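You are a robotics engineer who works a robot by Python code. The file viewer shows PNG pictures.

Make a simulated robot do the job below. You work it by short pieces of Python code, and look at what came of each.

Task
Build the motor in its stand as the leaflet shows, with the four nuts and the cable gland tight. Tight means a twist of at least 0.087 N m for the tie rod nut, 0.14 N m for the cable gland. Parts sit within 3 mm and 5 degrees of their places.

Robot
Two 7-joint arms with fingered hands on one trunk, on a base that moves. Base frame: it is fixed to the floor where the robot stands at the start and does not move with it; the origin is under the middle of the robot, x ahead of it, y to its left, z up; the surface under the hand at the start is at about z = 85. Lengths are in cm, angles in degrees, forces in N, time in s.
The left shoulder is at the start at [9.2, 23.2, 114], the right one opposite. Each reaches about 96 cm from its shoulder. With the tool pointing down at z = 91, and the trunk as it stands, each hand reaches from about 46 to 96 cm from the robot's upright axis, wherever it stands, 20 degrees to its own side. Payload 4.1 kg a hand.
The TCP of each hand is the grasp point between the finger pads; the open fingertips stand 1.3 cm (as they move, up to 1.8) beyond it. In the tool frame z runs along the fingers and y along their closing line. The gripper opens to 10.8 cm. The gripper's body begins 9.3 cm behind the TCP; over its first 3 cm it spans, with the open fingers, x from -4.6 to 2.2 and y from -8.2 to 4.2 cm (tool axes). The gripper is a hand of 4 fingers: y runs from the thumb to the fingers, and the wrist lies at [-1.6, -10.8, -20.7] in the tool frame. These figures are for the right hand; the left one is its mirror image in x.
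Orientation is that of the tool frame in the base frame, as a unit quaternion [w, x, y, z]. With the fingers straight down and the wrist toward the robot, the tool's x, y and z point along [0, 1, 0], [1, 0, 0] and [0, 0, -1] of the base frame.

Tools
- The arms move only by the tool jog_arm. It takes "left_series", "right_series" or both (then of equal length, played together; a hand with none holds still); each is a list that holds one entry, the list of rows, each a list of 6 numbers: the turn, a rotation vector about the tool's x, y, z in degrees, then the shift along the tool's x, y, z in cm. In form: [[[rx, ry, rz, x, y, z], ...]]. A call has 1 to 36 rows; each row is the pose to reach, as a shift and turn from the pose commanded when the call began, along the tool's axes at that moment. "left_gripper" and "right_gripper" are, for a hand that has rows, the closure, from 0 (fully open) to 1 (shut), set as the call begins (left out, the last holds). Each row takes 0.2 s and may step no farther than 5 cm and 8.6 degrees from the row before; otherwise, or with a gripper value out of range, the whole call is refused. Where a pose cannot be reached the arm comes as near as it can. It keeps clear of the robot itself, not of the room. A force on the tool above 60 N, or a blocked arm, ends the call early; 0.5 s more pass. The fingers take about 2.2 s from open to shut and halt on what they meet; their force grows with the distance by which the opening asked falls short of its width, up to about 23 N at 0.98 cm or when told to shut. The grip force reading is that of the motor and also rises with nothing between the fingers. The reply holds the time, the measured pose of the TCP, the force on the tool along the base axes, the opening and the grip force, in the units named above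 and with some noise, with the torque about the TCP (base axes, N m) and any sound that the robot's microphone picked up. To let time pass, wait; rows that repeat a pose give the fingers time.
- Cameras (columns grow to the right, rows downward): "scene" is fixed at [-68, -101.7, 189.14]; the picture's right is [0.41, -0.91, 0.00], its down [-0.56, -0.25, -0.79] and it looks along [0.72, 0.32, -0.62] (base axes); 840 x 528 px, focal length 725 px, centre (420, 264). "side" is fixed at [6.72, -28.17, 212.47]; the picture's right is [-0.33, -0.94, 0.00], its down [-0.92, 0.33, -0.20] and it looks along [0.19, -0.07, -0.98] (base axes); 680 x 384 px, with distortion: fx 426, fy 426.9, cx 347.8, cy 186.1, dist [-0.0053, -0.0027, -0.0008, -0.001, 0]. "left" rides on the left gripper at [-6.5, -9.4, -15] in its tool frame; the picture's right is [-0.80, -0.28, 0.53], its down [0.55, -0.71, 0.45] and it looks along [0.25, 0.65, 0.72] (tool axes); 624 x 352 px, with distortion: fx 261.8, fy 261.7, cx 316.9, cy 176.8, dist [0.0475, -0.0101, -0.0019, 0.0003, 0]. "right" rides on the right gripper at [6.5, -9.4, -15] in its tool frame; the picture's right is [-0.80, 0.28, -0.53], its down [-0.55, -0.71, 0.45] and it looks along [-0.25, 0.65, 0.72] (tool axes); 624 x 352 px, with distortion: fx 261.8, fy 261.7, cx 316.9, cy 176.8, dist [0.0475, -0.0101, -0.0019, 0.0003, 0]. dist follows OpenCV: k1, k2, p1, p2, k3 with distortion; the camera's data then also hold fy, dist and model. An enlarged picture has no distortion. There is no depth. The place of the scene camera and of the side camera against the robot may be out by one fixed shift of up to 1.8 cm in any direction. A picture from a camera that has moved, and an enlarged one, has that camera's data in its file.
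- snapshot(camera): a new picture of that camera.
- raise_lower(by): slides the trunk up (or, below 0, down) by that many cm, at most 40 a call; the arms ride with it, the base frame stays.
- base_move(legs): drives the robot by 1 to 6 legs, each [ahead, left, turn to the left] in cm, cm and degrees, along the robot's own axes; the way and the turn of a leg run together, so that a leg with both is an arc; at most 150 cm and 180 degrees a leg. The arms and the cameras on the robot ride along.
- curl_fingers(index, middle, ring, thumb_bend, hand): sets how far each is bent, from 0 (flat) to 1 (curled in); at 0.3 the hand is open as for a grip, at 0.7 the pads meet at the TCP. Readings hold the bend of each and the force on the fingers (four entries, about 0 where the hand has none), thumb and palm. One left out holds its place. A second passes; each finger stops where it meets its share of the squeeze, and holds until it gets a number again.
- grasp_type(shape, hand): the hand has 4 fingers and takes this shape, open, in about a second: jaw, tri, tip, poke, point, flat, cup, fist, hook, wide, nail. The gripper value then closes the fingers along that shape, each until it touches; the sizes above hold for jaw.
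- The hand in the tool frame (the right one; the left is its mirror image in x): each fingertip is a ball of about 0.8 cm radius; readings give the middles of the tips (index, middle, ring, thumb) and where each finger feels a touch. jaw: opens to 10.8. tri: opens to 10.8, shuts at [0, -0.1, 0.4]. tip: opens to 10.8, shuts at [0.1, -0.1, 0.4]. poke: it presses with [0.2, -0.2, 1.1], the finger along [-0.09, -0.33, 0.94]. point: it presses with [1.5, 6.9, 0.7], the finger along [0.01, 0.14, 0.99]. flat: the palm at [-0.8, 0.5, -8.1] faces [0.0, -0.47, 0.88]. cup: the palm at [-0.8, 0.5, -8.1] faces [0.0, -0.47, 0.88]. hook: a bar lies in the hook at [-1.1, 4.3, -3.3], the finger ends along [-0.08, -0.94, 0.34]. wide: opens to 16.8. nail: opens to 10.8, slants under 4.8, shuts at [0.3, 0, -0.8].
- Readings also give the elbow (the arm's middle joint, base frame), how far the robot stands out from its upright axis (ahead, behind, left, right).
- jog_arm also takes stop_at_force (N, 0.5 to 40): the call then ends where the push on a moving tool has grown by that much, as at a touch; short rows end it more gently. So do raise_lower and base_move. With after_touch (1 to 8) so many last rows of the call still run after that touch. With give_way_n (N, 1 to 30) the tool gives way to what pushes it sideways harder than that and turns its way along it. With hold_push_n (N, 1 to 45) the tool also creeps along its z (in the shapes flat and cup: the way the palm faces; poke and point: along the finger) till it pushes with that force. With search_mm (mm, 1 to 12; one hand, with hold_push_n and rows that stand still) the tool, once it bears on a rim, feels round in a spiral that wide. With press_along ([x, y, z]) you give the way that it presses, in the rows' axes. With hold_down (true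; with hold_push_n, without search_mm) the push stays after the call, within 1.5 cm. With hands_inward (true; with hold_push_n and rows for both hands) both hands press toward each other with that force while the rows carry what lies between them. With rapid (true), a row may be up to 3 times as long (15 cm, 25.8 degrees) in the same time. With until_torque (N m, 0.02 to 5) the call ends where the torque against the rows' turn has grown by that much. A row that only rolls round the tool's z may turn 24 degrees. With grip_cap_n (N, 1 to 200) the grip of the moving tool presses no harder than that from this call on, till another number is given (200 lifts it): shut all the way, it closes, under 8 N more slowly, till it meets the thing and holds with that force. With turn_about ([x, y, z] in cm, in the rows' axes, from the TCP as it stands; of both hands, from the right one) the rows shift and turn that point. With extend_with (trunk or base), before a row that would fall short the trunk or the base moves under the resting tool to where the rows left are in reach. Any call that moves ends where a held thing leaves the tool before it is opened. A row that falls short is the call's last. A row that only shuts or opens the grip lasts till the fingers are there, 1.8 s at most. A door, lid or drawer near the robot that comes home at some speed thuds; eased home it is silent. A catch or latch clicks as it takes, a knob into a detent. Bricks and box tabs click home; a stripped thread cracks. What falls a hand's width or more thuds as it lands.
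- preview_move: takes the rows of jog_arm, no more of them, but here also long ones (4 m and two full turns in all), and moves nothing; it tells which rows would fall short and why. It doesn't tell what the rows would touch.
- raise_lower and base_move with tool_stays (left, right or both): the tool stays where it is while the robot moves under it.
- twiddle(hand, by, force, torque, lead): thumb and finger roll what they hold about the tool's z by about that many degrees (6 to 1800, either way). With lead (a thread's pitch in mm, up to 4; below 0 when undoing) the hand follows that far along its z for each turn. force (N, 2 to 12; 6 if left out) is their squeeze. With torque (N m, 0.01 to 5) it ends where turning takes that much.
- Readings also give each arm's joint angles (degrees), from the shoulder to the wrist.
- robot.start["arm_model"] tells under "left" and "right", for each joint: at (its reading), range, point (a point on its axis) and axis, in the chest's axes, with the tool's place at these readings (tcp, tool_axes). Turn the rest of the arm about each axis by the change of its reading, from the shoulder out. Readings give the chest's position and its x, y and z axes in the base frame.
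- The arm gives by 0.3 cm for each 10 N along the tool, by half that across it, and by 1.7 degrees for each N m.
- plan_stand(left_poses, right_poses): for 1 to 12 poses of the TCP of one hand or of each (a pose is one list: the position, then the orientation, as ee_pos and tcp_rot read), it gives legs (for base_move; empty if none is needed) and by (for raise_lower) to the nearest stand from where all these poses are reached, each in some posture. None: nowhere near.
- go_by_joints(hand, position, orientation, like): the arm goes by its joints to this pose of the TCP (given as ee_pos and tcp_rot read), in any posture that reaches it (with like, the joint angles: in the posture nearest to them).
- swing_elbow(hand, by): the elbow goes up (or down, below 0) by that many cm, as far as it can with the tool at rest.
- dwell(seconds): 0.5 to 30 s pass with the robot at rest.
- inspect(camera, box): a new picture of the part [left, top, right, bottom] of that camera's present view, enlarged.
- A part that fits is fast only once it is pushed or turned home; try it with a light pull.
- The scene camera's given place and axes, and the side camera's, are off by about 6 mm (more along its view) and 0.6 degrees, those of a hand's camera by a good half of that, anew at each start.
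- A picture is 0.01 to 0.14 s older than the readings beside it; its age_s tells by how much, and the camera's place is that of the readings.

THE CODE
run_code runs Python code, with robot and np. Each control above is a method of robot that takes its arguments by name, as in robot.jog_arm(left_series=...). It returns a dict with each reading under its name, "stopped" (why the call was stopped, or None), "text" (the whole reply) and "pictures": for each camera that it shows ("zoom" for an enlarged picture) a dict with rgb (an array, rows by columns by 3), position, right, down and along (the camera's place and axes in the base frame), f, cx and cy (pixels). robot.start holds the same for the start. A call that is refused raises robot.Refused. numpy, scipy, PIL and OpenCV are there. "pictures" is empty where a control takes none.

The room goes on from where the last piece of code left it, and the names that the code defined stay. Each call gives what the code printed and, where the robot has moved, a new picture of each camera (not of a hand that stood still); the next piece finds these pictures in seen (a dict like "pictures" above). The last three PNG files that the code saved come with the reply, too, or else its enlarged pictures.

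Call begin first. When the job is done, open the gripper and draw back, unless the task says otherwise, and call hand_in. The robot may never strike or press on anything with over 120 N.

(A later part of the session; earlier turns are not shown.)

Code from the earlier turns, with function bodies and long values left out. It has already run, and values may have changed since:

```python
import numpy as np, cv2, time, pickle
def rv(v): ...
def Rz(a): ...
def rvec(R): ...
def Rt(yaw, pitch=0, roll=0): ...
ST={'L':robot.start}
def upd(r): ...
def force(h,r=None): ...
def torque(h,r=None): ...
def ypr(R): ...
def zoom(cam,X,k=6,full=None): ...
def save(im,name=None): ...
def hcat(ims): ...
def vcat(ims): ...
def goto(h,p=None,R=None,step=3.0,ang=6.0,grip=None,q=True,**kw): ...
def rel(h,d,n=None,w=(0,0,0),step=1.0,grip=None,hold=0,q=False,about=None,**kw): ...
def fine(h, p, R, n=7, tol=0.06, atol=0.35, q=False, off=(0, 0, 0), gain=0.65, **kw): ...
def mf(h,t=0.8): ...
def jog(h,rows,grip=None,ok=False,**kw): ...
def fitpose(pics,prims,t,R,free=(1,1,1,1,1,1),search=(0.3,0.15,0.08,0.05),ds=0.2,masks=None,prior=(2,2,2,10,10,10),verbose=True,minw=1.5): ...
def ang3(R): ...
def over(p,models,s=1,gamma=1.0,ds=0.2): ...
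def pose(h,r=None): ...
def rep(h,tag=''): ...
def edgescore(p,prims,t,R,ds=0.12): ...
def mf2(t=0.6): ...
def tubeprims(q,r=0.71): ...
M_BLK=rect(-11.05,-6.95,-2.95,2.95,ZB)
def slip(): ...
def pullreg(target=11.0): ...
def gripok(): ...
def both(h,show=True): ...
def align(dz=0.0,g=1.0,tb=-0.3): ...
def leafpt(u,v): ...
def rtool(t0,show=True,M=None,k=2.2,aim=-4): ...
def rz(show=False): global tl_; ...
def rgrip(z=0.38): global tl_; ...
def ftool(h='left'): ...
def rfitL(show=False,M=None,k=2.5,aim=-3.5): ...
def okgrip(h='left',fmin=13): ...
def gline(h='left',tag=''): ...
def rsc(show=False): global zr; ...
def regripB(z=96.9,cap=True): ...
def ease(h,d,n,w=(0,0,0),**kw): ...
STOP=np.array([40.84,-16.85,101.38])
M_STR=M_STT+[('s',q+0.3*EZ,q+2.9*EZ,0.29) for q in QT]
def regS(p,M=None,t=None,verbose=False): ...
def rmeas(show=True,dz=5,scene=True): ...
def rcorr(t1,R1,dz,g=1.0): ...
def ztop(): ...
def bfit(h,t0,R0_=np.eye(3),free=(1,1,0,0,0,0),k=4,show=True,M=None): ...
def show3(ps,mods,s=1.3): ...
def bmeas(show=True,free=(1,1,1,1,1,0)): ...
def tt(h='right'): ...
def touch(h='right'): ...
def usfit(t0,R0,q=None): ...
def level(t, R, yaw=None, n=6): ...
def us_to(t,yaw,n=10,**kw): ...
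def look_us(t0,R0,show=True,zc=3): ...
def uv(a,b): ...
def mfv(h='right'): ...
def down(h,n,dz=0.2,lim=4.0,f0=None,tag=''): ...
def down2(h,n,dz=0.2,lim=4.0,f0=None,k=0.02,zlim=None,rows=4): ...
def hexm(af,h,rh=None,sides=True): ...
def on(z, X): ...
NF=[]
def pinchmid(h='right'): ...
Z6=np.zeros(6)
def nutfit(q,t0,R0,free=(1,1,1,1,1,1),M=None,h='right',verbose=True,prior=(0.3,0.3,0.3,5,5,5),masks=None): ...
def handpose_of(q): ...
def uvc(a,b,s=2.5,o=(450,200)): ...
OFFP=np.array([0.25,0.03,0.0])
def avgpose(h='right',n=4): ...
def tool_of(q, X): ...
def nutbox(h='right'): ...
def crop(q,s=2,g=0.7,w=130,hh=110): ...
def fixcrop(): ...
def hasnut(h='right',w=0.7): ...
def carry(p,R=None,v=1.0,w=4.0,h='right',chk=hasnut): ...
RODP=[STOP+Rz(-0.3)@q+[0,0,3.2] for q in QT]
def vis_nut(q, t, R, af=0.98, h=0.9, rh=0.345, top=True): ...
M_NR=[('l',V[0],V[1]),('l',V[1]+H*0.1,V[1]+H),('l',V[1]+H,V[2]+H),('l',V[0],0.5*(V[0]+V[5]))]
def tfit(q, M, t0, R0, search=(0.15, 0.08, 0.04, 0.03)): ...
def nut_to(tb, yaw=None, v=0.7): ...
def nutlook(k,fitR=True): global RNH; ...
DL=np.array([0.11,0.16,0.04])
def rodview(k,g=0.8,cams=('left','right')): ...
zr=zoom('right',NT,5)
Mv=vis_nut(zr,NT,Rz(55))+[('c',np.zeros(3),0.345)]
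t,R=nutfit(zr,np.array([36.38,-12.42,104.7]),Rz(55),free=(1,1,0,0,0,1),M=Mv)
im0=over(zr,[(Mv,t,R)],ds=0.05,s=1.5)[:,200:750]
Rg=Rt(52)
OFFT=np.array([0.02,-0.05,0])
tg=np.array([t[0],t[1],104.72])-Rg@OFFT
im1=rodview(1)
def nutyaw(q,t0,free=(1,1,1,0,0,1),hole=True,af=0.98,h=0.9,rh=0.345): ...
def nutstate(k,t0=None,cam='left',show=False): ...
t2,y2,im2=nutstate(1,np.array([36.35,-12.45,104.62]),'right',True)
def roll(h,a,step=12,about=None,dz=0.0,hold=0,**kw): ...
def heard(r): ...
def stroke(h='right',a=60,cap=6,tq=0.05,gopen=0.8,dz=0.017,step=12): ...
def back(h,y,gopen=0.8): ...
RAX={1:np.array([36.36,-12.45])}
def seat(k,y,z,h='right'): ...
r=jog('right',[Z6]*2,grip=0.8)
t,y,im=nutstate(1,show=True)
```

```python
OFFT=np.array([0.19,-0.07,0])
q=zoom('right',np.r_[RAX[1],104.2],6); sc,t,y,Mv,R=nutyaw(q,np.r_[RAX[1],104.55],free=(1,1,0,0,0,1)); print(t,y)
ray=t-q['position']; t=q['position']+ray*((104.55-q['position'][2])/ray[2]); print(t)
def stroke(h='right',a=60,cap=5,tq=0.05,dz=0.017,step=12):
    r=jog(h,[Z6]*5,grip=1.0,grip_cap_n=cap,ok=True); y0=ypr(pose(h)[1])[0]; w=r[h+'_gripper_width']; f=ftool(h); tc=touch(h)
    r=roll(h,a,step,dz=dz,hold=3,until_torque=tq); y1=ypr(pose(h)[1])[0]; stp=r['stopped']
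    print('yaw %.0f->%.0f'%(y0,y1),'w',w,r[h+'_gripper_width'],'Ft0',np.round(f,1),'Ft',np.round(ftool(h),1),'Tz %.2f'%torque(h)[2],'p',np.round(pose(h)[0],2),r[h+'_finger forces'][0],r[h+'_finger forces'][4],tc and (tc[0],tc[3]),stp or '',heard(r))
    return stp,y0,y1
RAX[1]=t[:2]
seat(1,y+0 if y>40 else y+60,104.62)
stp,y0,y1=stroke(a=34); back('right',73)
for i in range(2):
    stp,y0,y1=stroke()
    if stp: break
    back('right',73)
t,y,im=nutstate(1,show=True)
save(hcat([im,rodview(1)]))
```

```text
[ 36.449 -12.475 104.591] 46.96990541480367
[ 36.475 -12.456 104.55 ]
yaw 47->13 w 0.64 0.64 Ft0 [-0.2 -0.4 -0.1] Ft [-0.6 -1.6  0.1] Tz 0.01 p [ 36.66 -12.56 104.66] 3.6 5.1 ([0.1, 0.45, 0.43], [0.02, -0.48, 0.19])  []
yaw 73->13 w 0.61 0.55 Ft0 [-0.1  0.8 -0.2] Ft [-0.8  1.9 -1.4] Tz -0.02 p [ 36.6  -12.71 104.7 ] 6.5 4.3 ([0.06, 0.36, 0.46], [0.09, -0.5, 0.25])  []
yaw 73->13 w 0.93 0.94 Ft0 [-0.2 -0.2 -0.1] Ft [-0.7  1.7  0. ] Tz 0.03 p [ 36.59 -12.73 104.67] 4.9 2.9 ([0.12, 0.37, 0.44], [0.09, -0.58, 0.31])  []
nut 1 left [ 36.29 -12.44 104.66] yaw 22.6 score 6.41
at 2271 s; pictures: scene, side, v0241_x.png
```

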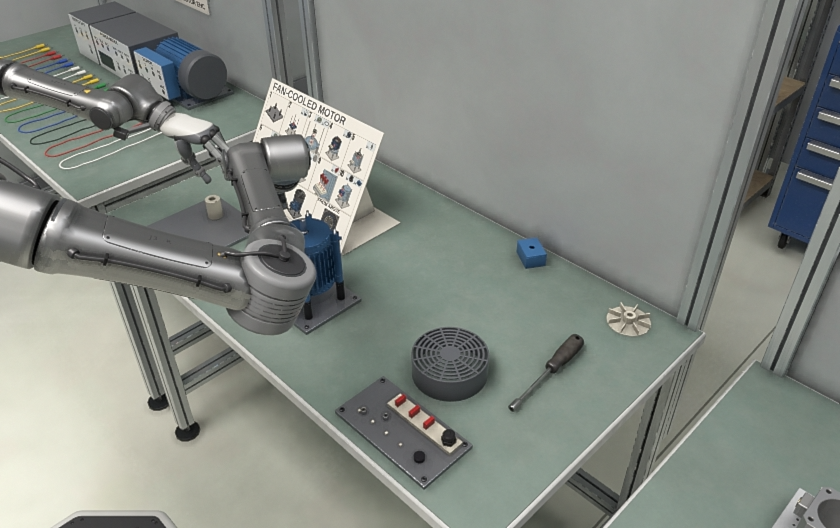

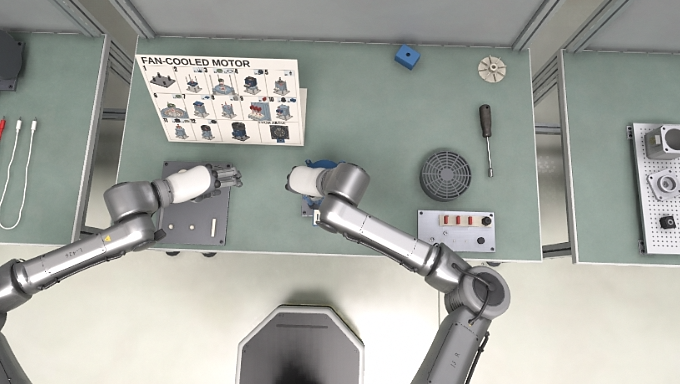

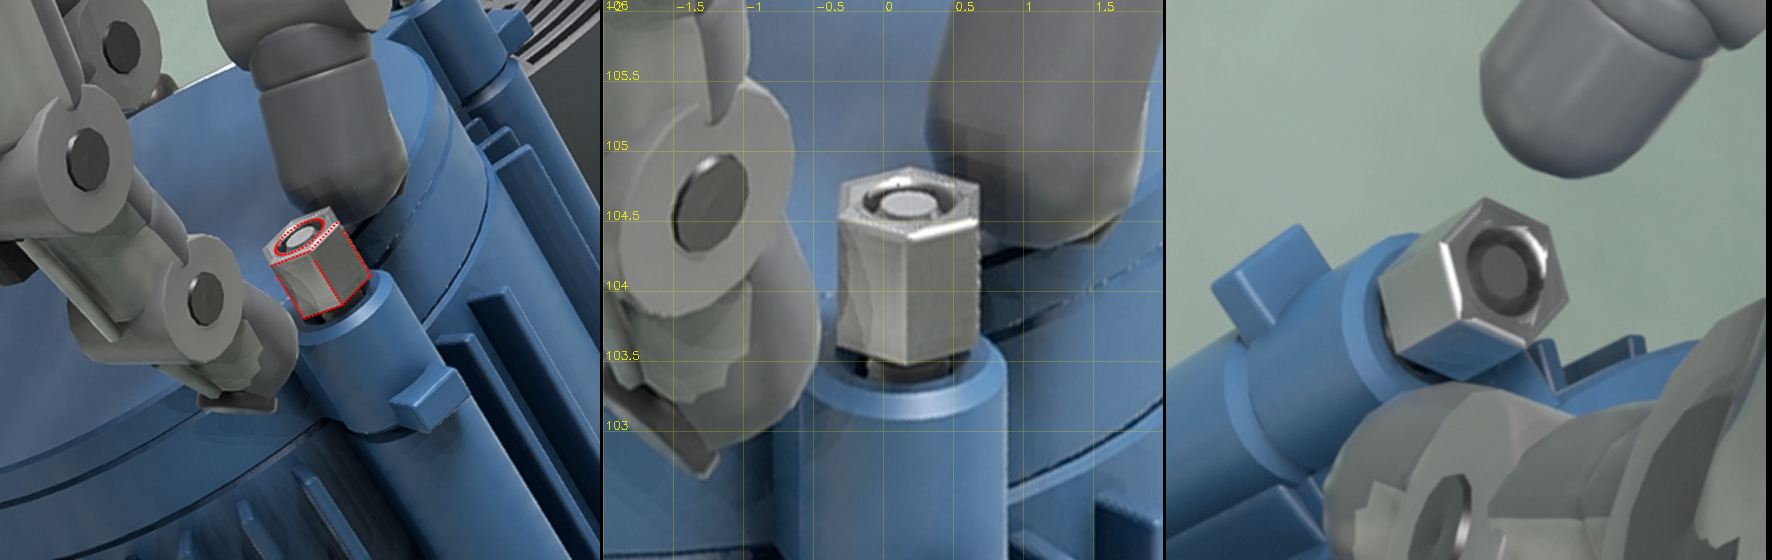

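```python
for i in range(14):
    stp,y0,y1=stroke(dz=0.012)
    if stp: break
    back('right',73)
if stp: r=jog('right',[Z6]*2,grip=0.8,ok=True)
t,y,im=nutstate(1,show=True)
save(hcat([im,rodview(1)]))
```

```text
yaw 73->13 w 0.4 0.4 Ft0 [ 0.   0.4 -0.1] Ft [-1.2  2.1 -1.4] Tz 0.02 p [ 36.69 -12.6  104.67] 6.7 4.1 ([-0.01, 0.37, 0.52], [0.08, -0.61, 0.3])  []
yaw 73->13 w 0.63 0.56 Ft0 [-0.   0.4 -0.3] Ft [-1.3  0.6 -0.9] Tz 0.00 p [ 36.59 -12.63 104.64] 4.5 4.7 ([-0.01, 0.55, 0.41], [0.01, -0.61, 0.29])  []
yaw 73->13 w 0.43 0.44 Ft0 [ 0.2  0.  -0.3] Ft [-0.2  0.8 -0.1] Tz 0.03 p [ 36.57 -12.68 104.7 ] 5.7 5.0 ([-0.05, 0.36, 0.5], [0.13, -0.53, 0.32])  []
yaw 73->13 w 0.48 0.6 Ft0 [-0.1 -0.5 -0.2] Ft [-0.8  0.9  0.1] Tz 0.01 p [ 36.51 -12.59 104.67] 5.1 4.1 ([0.12, 0.37, 0.43], [0.06, -0.61, 0.34])  []
yaw 73->13 w 0.41 0.42 Ft0 [0.2 1.3 0. ] Ft [0.3 2.5 0.2] Tz -0.01 p [ 36.49 -12.61 104.54] 6.1 3.1 ([0.05, 0.4, 0.5], [0.15, -0.64, 0.35])  []
yaw 73->13 w 0.4 0.41 Ft0 [ 0.2  0.  -0.1] Ft [-0.2  1.8 -0.2] Tz 0.00 p [ 36.54 -12.65 104.77] 6.0 3.9 ([0.04, 0.53, 0.48], [0.09, -0.55, 0.34])  []
yaw 73->13 w 0.66 0.66 Ft0 [-0.1  0.6 -0.1] Ft [-0.1  2.4 -0.5] Tz 0.00 p [ 36.54 -12.62 104.71] 5.8 3.5 ([0.06, 0.42, 0.52], [0.07, -0.58, 0.35])  []
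yaw 73->13 w 0.38 0.41 Ft0 [-0.   0.3 -0.2] Ft [ 0.4  2.  -0.2] Tz 0.00 p [ 36.6  -12.55 104.7 ] 6.3 4.4 ([0.09, 0.4, 0.51], [0.08, -0.62, 0.35])  []
yaw 73->13 w 0.74 0.62 Ft0 [ 0.1  0.1 -0.3] Ft [-0.2  0.2 -0.2] Tz 0.01 p [ 36.4  -12.65 104.61] 3.0 2.5 ([0.11, 0.56, 0.44], [0.07, -0.57, 0.29])  []
yaw 73->13 w 0.74 0.74 Ft0 [-0.3  0.3 -0. ] Ft [-1.  0.  0.] Tz 0.00 p [ 36.56 -12.75 104.61] 4.3 4.2 ([0.0, 0.55, 0.42], [0.07, -0.58, 0.27])  []
yaw 73->13 w 0.57 0.65 Ft0 [-0.2  1.2 -0.3] Ft [-0.1  2.  -0.2] Tz 0.00 p [ 36.52 -12.68 104.58] 6.1 3.8 ([-0.01, 0.4, 0.46], [0.14, -0.65, 0.28])  []
yaw 73->13 w 0.43 0.24 Ft0 [-0.   1.  -0.3] Ft [ 0.7  3.1 -2.4] Tz 0.00 p [ 36.64 -12.64 104.7 ] 7.7 2.6 ([0.02, 0.34, 0.57], [0.09, -0.58, 0.33])  []
yaw 73->13 w 0.23 0.22 Ft0 [ 0.1  0.7 -0.3] Ft [-0.3  3.2 -8.5] Tz -0.02 p [ 36.81 -12.56 105.34] 17.4 0.1 ([0.11, 0.43, 0.46], [0.1, -0.64, 0.33])  []
yaw 73->13 w 0.8 0.67 Ft0 [-0.3  0.2 -0.1] Ft [ -1.8   1.8 -10.1] Tz 0.03 p [ 36.64 -12.74 105.04] 0.1 0.6 ([0.04, 0.4, 0.33], [0.1, -0.66, 0.26])  []
nut 1 left [ 36.24 -11.91 104.64] yaw 27.8 score 5.05
at 2372 s; pictures: scene, side, v0242_x.png
```

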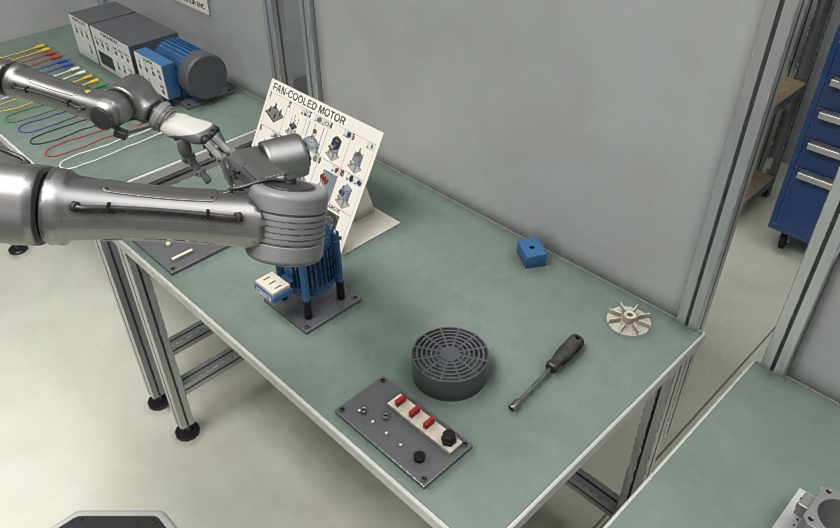

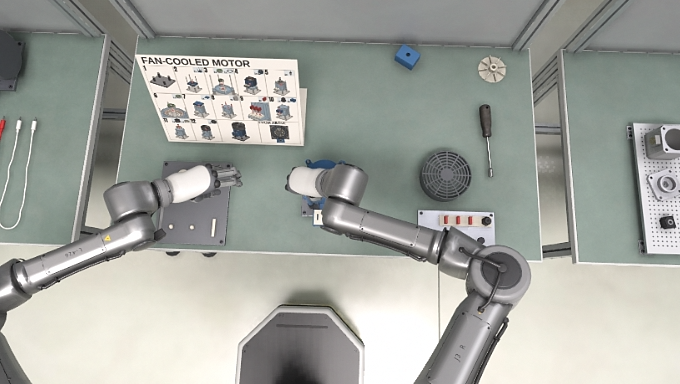

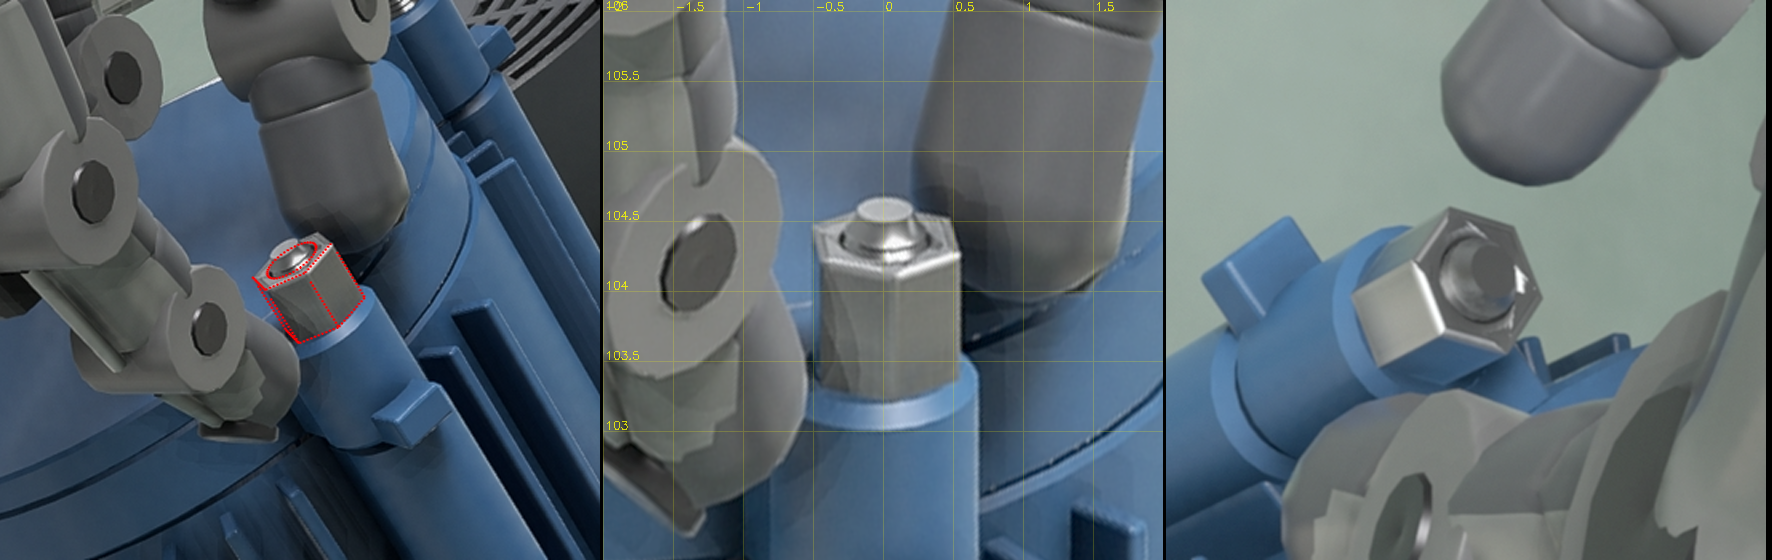

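```python
r=ST['L']; print(r['right_joint angles'],r['right_elbow'])
rel('right',(0,0,1.5),q=True)
r=upd(robot.swing_elbow(hand='right',by=-14)); print(r['right_joint angles'],r['right_elbow'])
def mt(h='right',n=5,ax=None):
    # mean torque about the upright axis through ax, and mean force
    Ts=[];Fs=[]
    for i in range(n):
        upd(robot.dwell(seconds=0.5)); P,Rh=pose(h); f=mfv(h); T=torque(h)
        if ax is not None: T=T+np.cross((P-np.r_[ax,P[2]])/100,f)
        Ts.append(T); Fs.append(f)
    return np.mean(Ts,0),np.mean(Fs,0),np.std(Ts,0)[2]
seat(1,70,105.5); q=zoom('right',np.r_[RAX[1],104.0],6); sc,t,y,Mv,R=nutyaw(q,np.r_[RAX[1],104.35],free=(1,1,0,0,0,1),hole=False)
ray=t-q['position']; t=q['position']+ray*((104.33-q['position'][2])/ray[2]); print(t,y)
im0=over(q,[(Mv,t,R)],ds=0.05,s=1.6)[:,200:800]
RAX[1]=t[:2]; seat(1,70,104.38)
T0,F0,s0=mt(n=8,ax=RAX[1]); print('zero',np.round(T0,3),np.round(F0,1),round(s0,3))
r=jog('right',[Z6]*6,grip=1.0,grip_cap_n=8,ok=True); gline('right'); print(touch(),r['right_gripper_width'])
T,Fm,s=mt(ax=RAX[1]); print(np.round(T-T0,3),np.round(Fm-F0,1))
save(hcat([im0,rodview(1)]))
```

```text
[64.6, 49.8, -80.5, 107.5, 74.3, -38.6, -1.4] [-3.41, -53.01, 134.79]
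[43.9, 38.5, -47.2, 107.3, 66.7, -66.5, -11.5] [-6.67, -48.69, 122.13]
[ 36.425 -12.4   104.33 ] 30.8538537662575
zero [-0.014 -0.009  0.006] [-0.  -0.1 -0.1] 0.019
 Ftool [ 5.9 -0.9 -8.2] [0.0, 0.1, 0.0, 0.0, 0.4, 0.0] [[0.25, 0.5, 0.47], [-0.86, -0.21, -5.99], [0.06, -1.09, 0.38]] g 8.1 
[None, None, None, [0.15, -0.37, 0.65]] 0.21
[-0.012  0.115 -0.032] [-10.9   2.1  15.5]
at 2389 s; pictures: scene, right, side, v0243_x.png
```

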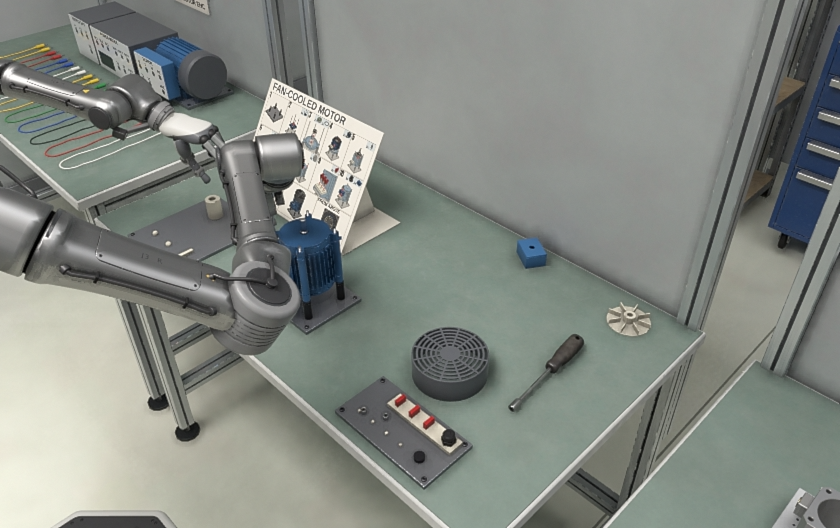

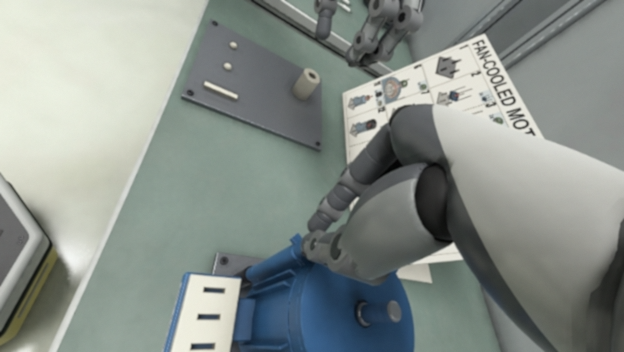

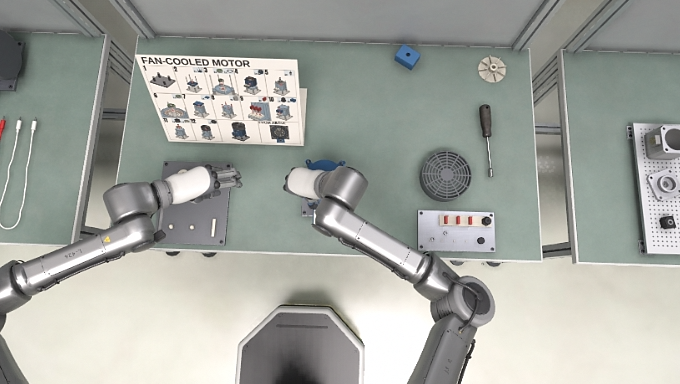

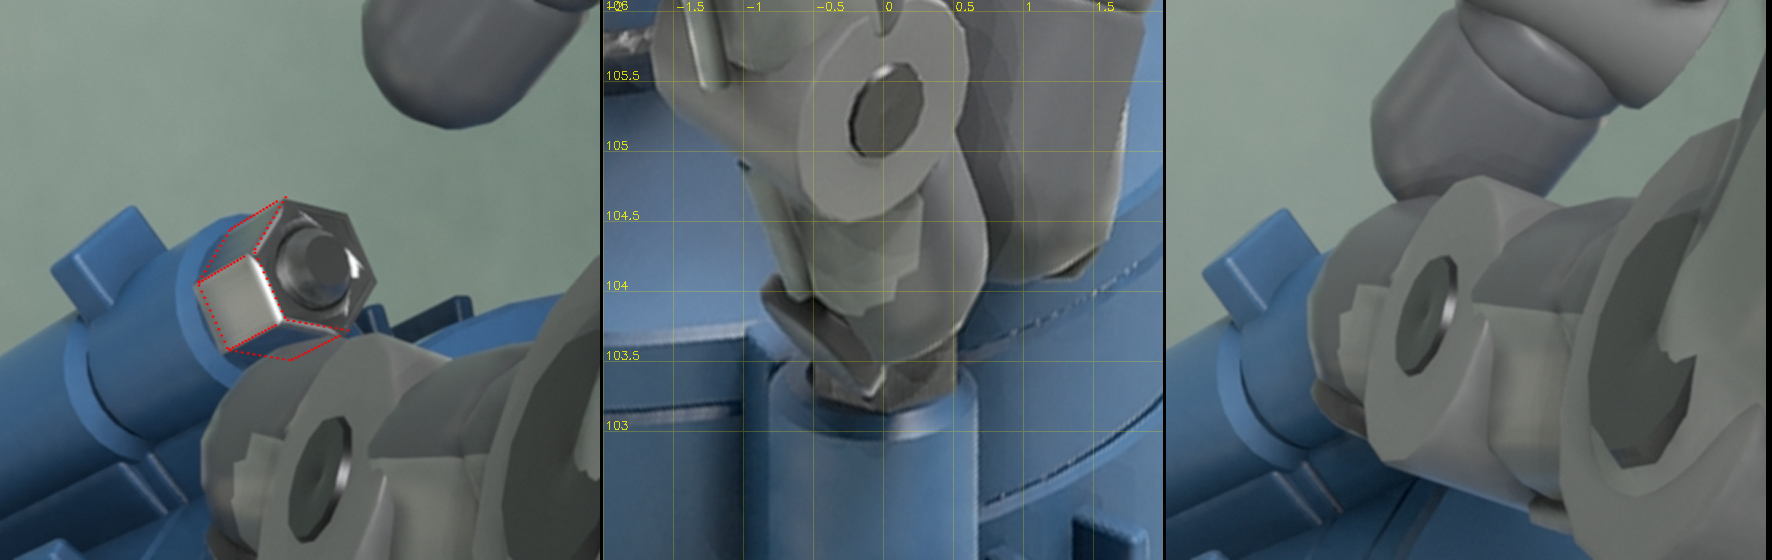

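```python
r=jog('right',[np.r_[0,0,0,0,0,-0.4]]*3,grip=0.78,ok=True); rel('right',(0,0,5),step=1.2,q=True)
t,y,im=nutstate(1,RODP[1]+[0,0.1,-0.2],show=True)
pl=zoom('left',STOP,2.5); tS,RS=fitpose([pl],M_STR+M_BLK,STOP,Rz(-0.3))
goto('right',np.array([36,-34,110.]),Rt(65),step=3)
upd(robot.grasp_type(shape='nail',hand='right')); r=jog('right',[Z6]*2,grip=0.82,grip_cap_n=4)
def nut_approach(t0,y0,zs=86.0,pit=7.0,up=0.55,h='right',show=True):
    Rg=Rt(y0,pit)
    tg=np.array([t0[0],t0[1],0])-Rg@OFFP; tg[2]=zs+0.7
    goto(h,tg+[0,0,3.0],Rg,step=2.5); goto(h,tg+[0,0,1.2],Rg,step=0.8); fine(h,tg+[0,0,1.2],Rg,q=True)
    p=zoom(h,t0,5); Mv=vis_nut(p,t0,Rz(y0))+[('c',np.zeros(3),0.345)]
    t=tfit(p,Mv,t0,Rz(y0),search=(0.25,0.12,0.06)); ray=t-p['position']; t=p['position']+ray*((t0[2]-p['position'][2])/ray[2])
    t,R=nutfit(p,t,Rz(y0),free=(1,1,0,0,0,1),M=Mv); Rg=Rt(ang3(R)[0],pit)
    tg=np.array([t[0],t[1],0])-Rg@OFFP; tg[2]=zs+0.7
    goto(h,tg-[0,0,0.3],Rg,step=0.6)
    r=jog(h,[Z6]*6,hold_push_n=3); P,Rh=pose(h); print(P,touch(h),r[h+'_finger forces']); zt=P[2]
    tg[2]=zt+up; goto(h,tg,Rg,step=0.4); fine(h,tg,Rg,q=True,tol=0.04); P,Rh=avgpose(h,3); print(P,tg)
    p=zoom(h,t0,5); t2=tfit(p,Mv,t,R,search=(0.12,0.06,0.03)); print('nut in tool',np.round(tool_of(p,t2),2))
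    return t,R,over(p,[(Mv,t2,R)],ds=0.05,s=1.5)
goto('right',np.array([31,-48,95.]),Rt(65,7),step=3)
t,R,im2=nut_approach(NF[2][0],NF[2][1])
save(hcat([im,im2]))
```

```text
nut 1 left [ 36.51 -12.3  104.38] yaw 24.5 score 5.7
fit t [ 40.77 -16.67 101.49] yaw/tilt [1.15 0.43 0.24] inliers 150/657
fit t [ 29.33 -52.47  86.92] yaw/tilt [64.8  0.   0. ] inliers 149/167
[ 29.584 -52.484  86.21 ] [None, None, None, [0.46, -1.67, -0.14]] [0.0, 0.1, 0.1, 0.0, 3.0, 0.0]
[ 29.546 -52.656  86.79 ] [ 29.547 -52.603  86.76 ]
nut in tool [ 0.19  0.09 -0.14]
at 2414 s; pictures: scene, right, side, v0244_x.png
```

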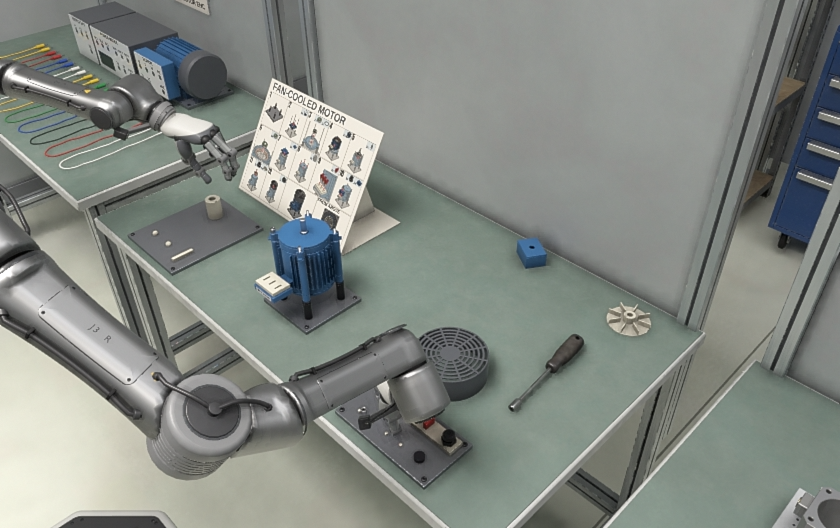

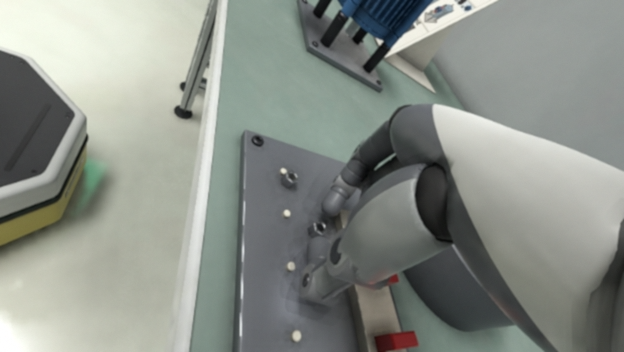

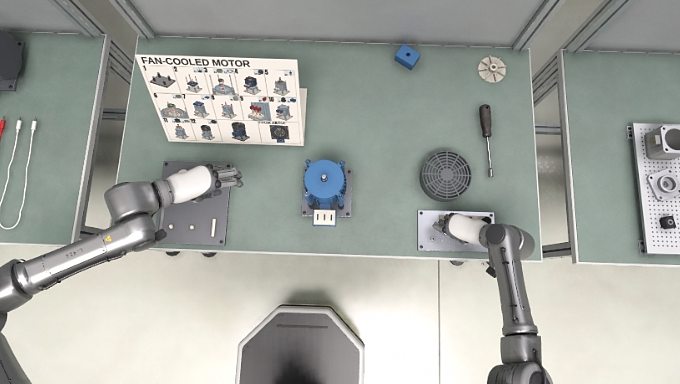

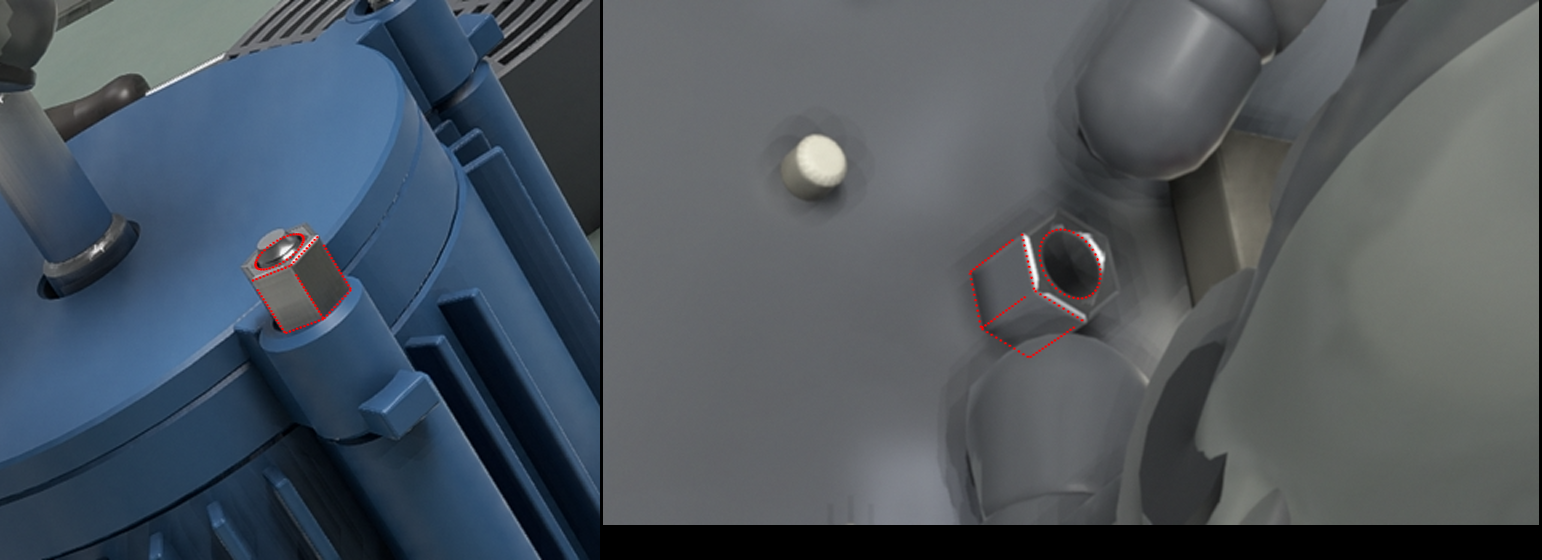

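```python
def nut_grab(dz=0.0,h='right',wait=4):
    if dz:
        P,Rh=avgpose(h,2); fine(h,P+[0,0,dz],Rh,q=True,tol=0.04); print(avgpose(h,2)[0])
    r=jog(h,[Z6]*10,grip=1.0,grip_cap_n=4,ok=True); gline(h); print(touch(h),r[h+'_gripper_width'],pose(h)[0])
    ims=[crop(fixcrop())]
    r=rel(h,(0,0,0.4),n=4,hold=2,ok=True,q=True); mf(h,2); gline(h); print(touch(h))
    r=rel(h,(0,0,0.45),n=4,hold=2,ok=True,q=True); ims.append(crop(fixcrop()))
    mf(h,wait); gline(h); print(touch(h),ST['L'][h+'_gripper_width'],pose(h)[0]); ims.append(crop(fixcrop()))
    return ims
ims=nut_grab(-0.16); zs=zoom('scene',t,6)
save(hcat(ims))
```

```text
[ 29.535 -52.61   86.645]
 Ftool [-0.1  0.2 -0.6] [3.2, 0.1, 0.1, 0.0, 2.7, 0.1] [[0.3, 1.0, -0.72], [-0.92, -0.4, -5.63], [0.22, -1.01, -0.88]] g 3.8 
[[0.16, 0.56, -0.09], None, None, [-0.04, -0.43, -0.1]] 0.38 [ 29.532 -52.6    86.69 ]
 Ftool [-0.   0.1  0. ] [2.4, 0.0, 0.0, 0.0, 2.3, 0.0] [[0.3, 1.0, -0.72], [-0.92, -0.4, -5.63], [0.22, -1.01, -0.88]] g 3.3 
[[0.1, 0.55, 0.04], None, None, [0.01, -0.35, -0.18]]
 Ftool [0.2 0.1 0.1] [2.3, 0.0, 0.0, 0.0, 2.2, 0.1] [[0.31, 0.89, -0.72], [-0.92, -0.4, -5.63], [0.22, -1.01, -0.88]] g 3.2 
[[-0.01, 0.59, -0.05], None, None, [0.04, -0.35, -0.06]] 0.29 [ 29.607 -52.657  87.53 ]
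at 2432 s; pictures: scene, right, side, v0245_x.png
```

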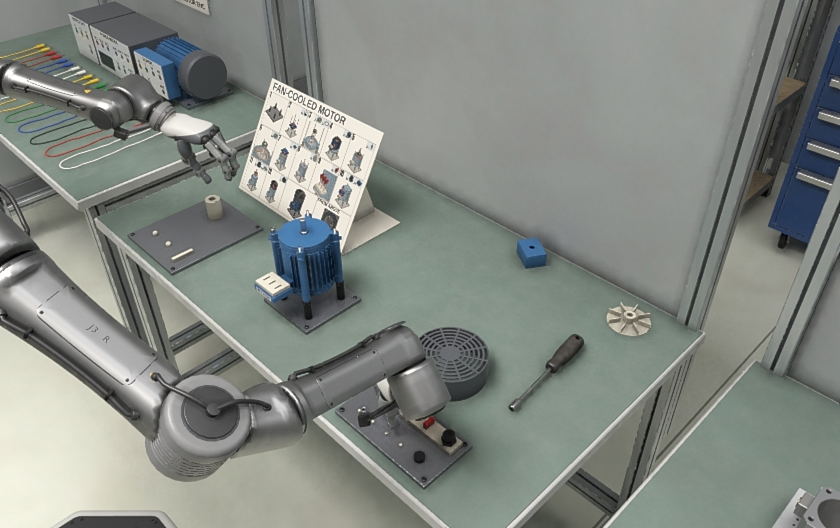

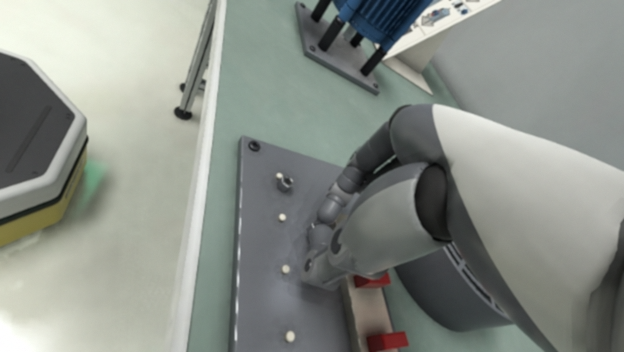

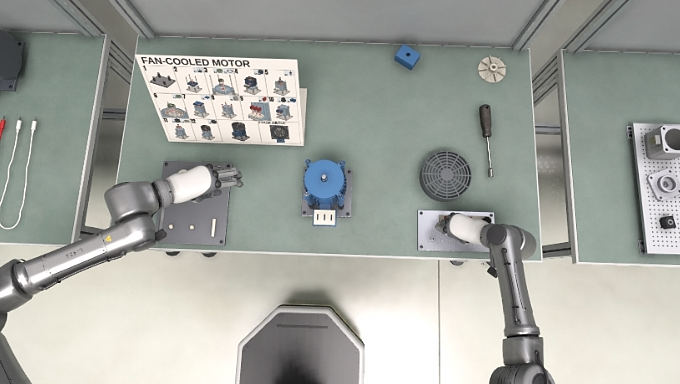

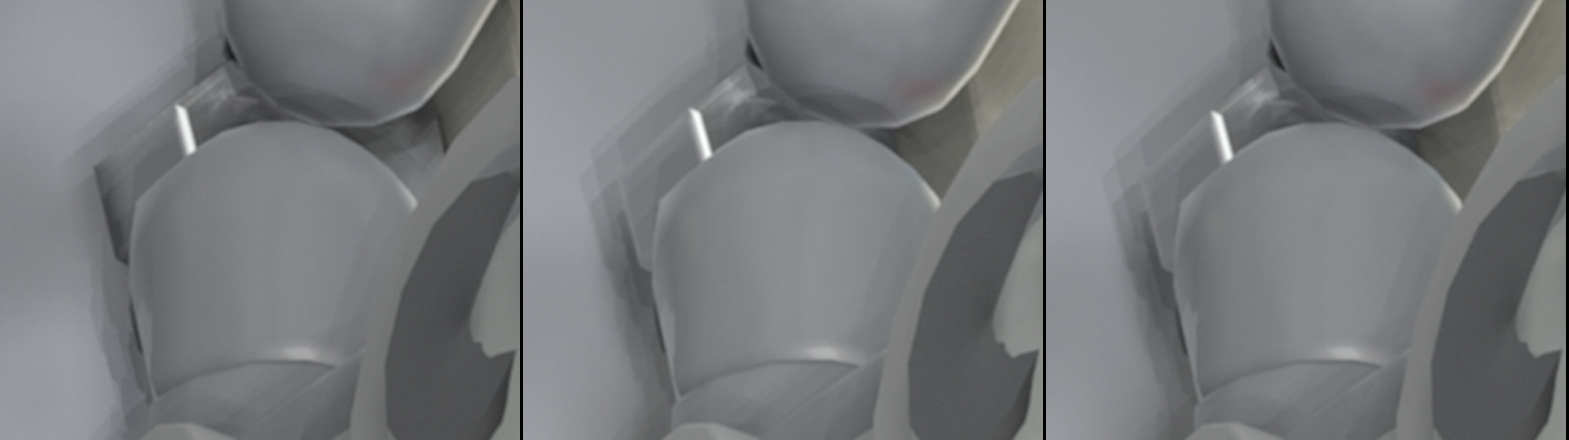

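```python
def hasnut(h='right',w=0.7):
    tc=touch(h); ffo=ST['L'][h+'_finger forces']
    return tc is not None and tc[0] is not None and tc[3] is not None and (tc[0][1]-tc[3][1])>w and ffo[0]>1.0 and ffo[4]>1.0
P,Rh=pose('right'); RNH=Rh.T@Rz(ypr(Rh)[0]); OFFN=np.array([0.25,0.08,-0.2])
carry(P+[0,0.5,2.5]); carry([36,-40,90.5],v=1.5); carry([44,-36,109.5],Rt(55,7),v=2)
def nut_inhand(k):
    global RNH,OFFN,DL
    P,Rh=pose('right'); t=P+Rh@OFFN; R=Rh@RNH
    zl=zoom('left',t,6); zr=zoom('right',t,6)
    Mv=vis_nut(zl,t,R)+[('c',np.zeros(3),0.345)]
    tl=tfit(zl,Mv,t+DL,R,search=(0.3,0.15,0.08,0.04)); tl,Rl=nutfit(zl,tl,R,M=Mv,prior=(0.1,0.1,0.1,8,8,8))
    tr=tfit(zr,M_NR,t,Rl,search=(0.15,0.08,0.04,0.03))
    a_=Rh.T@(zr['position']-P); b_=Rh.T@(tr-zr['position']); OFFN=a_+b_*((OFFN[2]-a_[2])/b_[2]); RNH=Rh.T@Rl; DL=tl-(P+Rh@OFFN)
    print('OFFN',np.round(OFFN,2),'DL',np.round(DL,2),'nut axis in tool',np.round(np.degrees(RNH[:2,2]),1))
    return hcat([over(zl,[(Mv,tl,Rl)],ds=0.05,s=3)[250:800,600:1250],over(zr,[(M_NR,tr,Rl)],ds=0.04,s=2)[75:625,300:950]])
nut_to(RODP[3]+[0,0,3.0],45,v=1.5); mf('right',0.5)
im=nut_inhand(3); save(im)
```

```text
carry [ 29.57 -52.28  90.07]  [] [[0.0, 0.59, 0.02], None, None, [0.08, -0.41, -0.1]] 2.3 2.3
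carry [ 36.08 -39.87  90.52]  [] [[-0.06, 0.57, -0.01], None, None, [-0.03, -0.39, -0.06]] 2.2 2.1
carry [ 43.9  -36.18 109.4 ]  [] [[-0.03, 0.59, -0.03], None, None, [-0.06, -0.42, -0.16]] 2.2 2.1
carry [ 45.2  -21.38 108.25]  [] [[0.05, 0.63, 0.04], None, None, [0.0, -0.4, 0.04]] 2.2 2.2
fit t [ 45.07 -21.16 108.34] yaw/tilt [46.54 -6.38  0.71] inliers 156/214
OFFN [ 0.36  0.06 -0.2 ] DL [ 0.1  -0.06 -0.11] nut axis in tool [5.  3.2]
at 2446 s; pictures: scene, right, side, v0246_x.png
```

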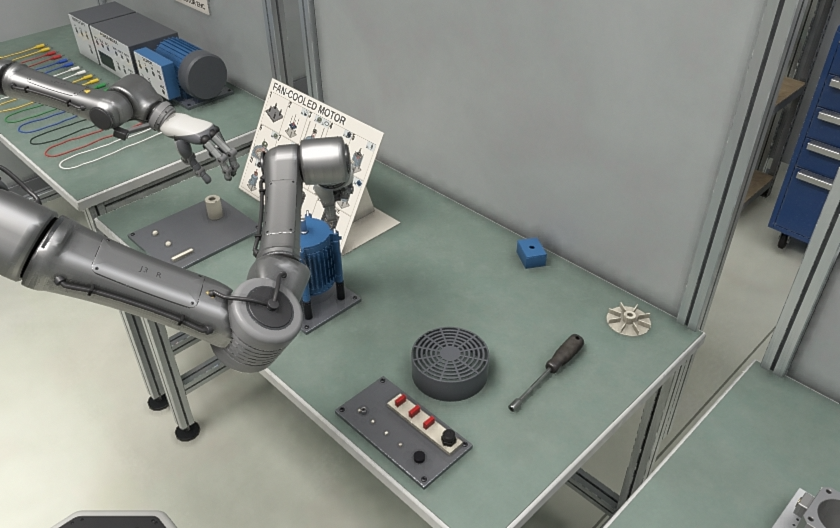

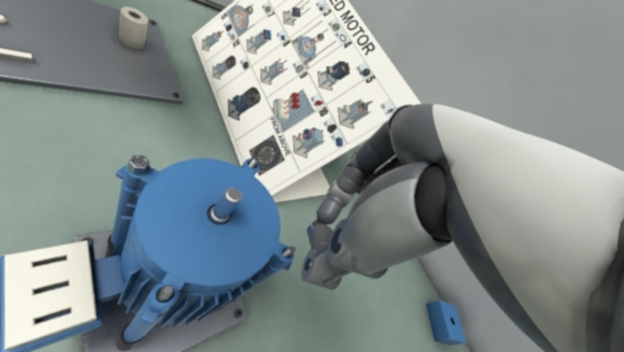

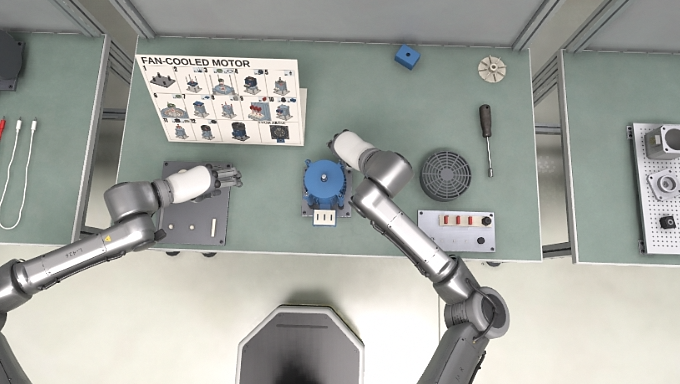

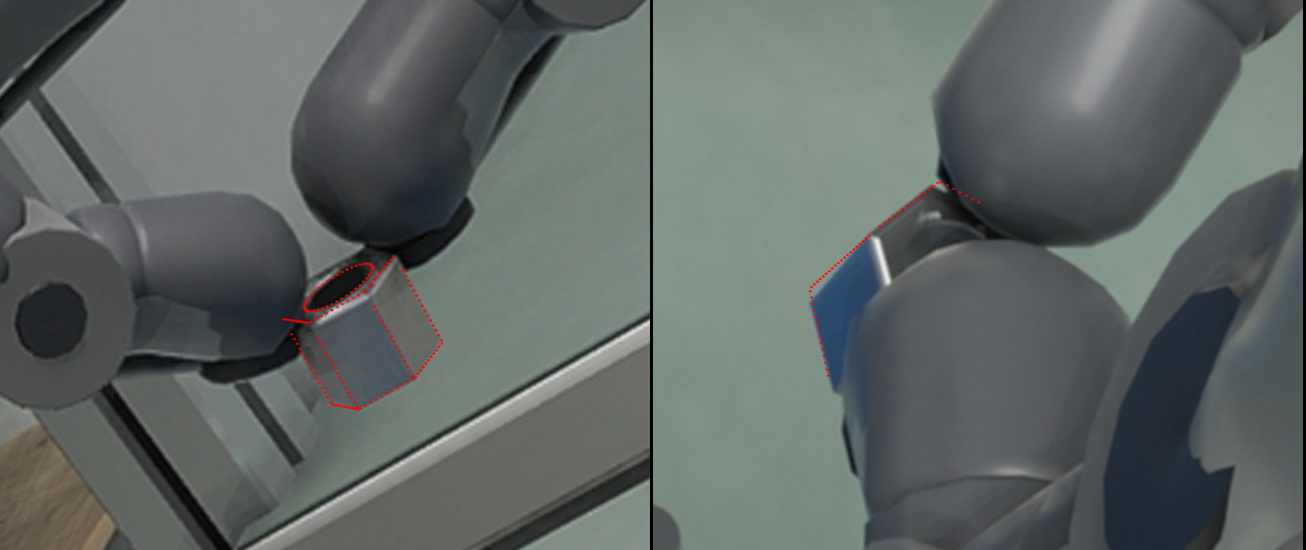

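```python
nut_to(RODP[3]+[0,0,0.8],46); mf('right',0.5)
DLr=np.zeros(3); DRr=np.zeros(3)
d,Rl=nutlook(3)
if np.linalg.norm(d[:2])<0.35:
    P,Rh=pose('right'); RNH=Rh.T@Rl
    carry(P+[-d[0],-d[1],0.27-d[2]],rv(rvec(Rz(ang3(Rl)[0])@Rl.T)*0.6)@Rh); mf('right',0.5)
    d,Rl=nutlook(3)
```

```text
carry [ 45.47 -21.58 106.  ]  [] [[-0.02, 0.61, -0.05], None, None, [0.01, -0.38, -0.03]] 2.1 2.2
bottom - tip [-0.11  0.04  0.88] nut ang [45.7  1.6  0.4] | left nut-model [ 0.02 -0.03 -0.08] rod [ 0.08  0.08 -0.11] | right nut [-0.01  0.01 -0.  ] rod [ 0.05 -0.11  0.01]
carry [ 45.6  -21.51 105.43]  [] [[0.03, 0.64, 0.0], None, None, [-0.02, -0.42, -0.12]] 2.1 2.2
bottom - tip [0.09 0.07 0.36] nut ang [45.9 -0.2 -0. ] | left nut-model [ 0.04 -0.08 -0.04] rod [ 0.07  0.08 -0.11] | right nut [-0.02  0.   -0.01] rod [-0.08 -0.09 -0.08]
at 2449 s; pictures: scene, right, side, v0247_x.png, v0248_x.png
```

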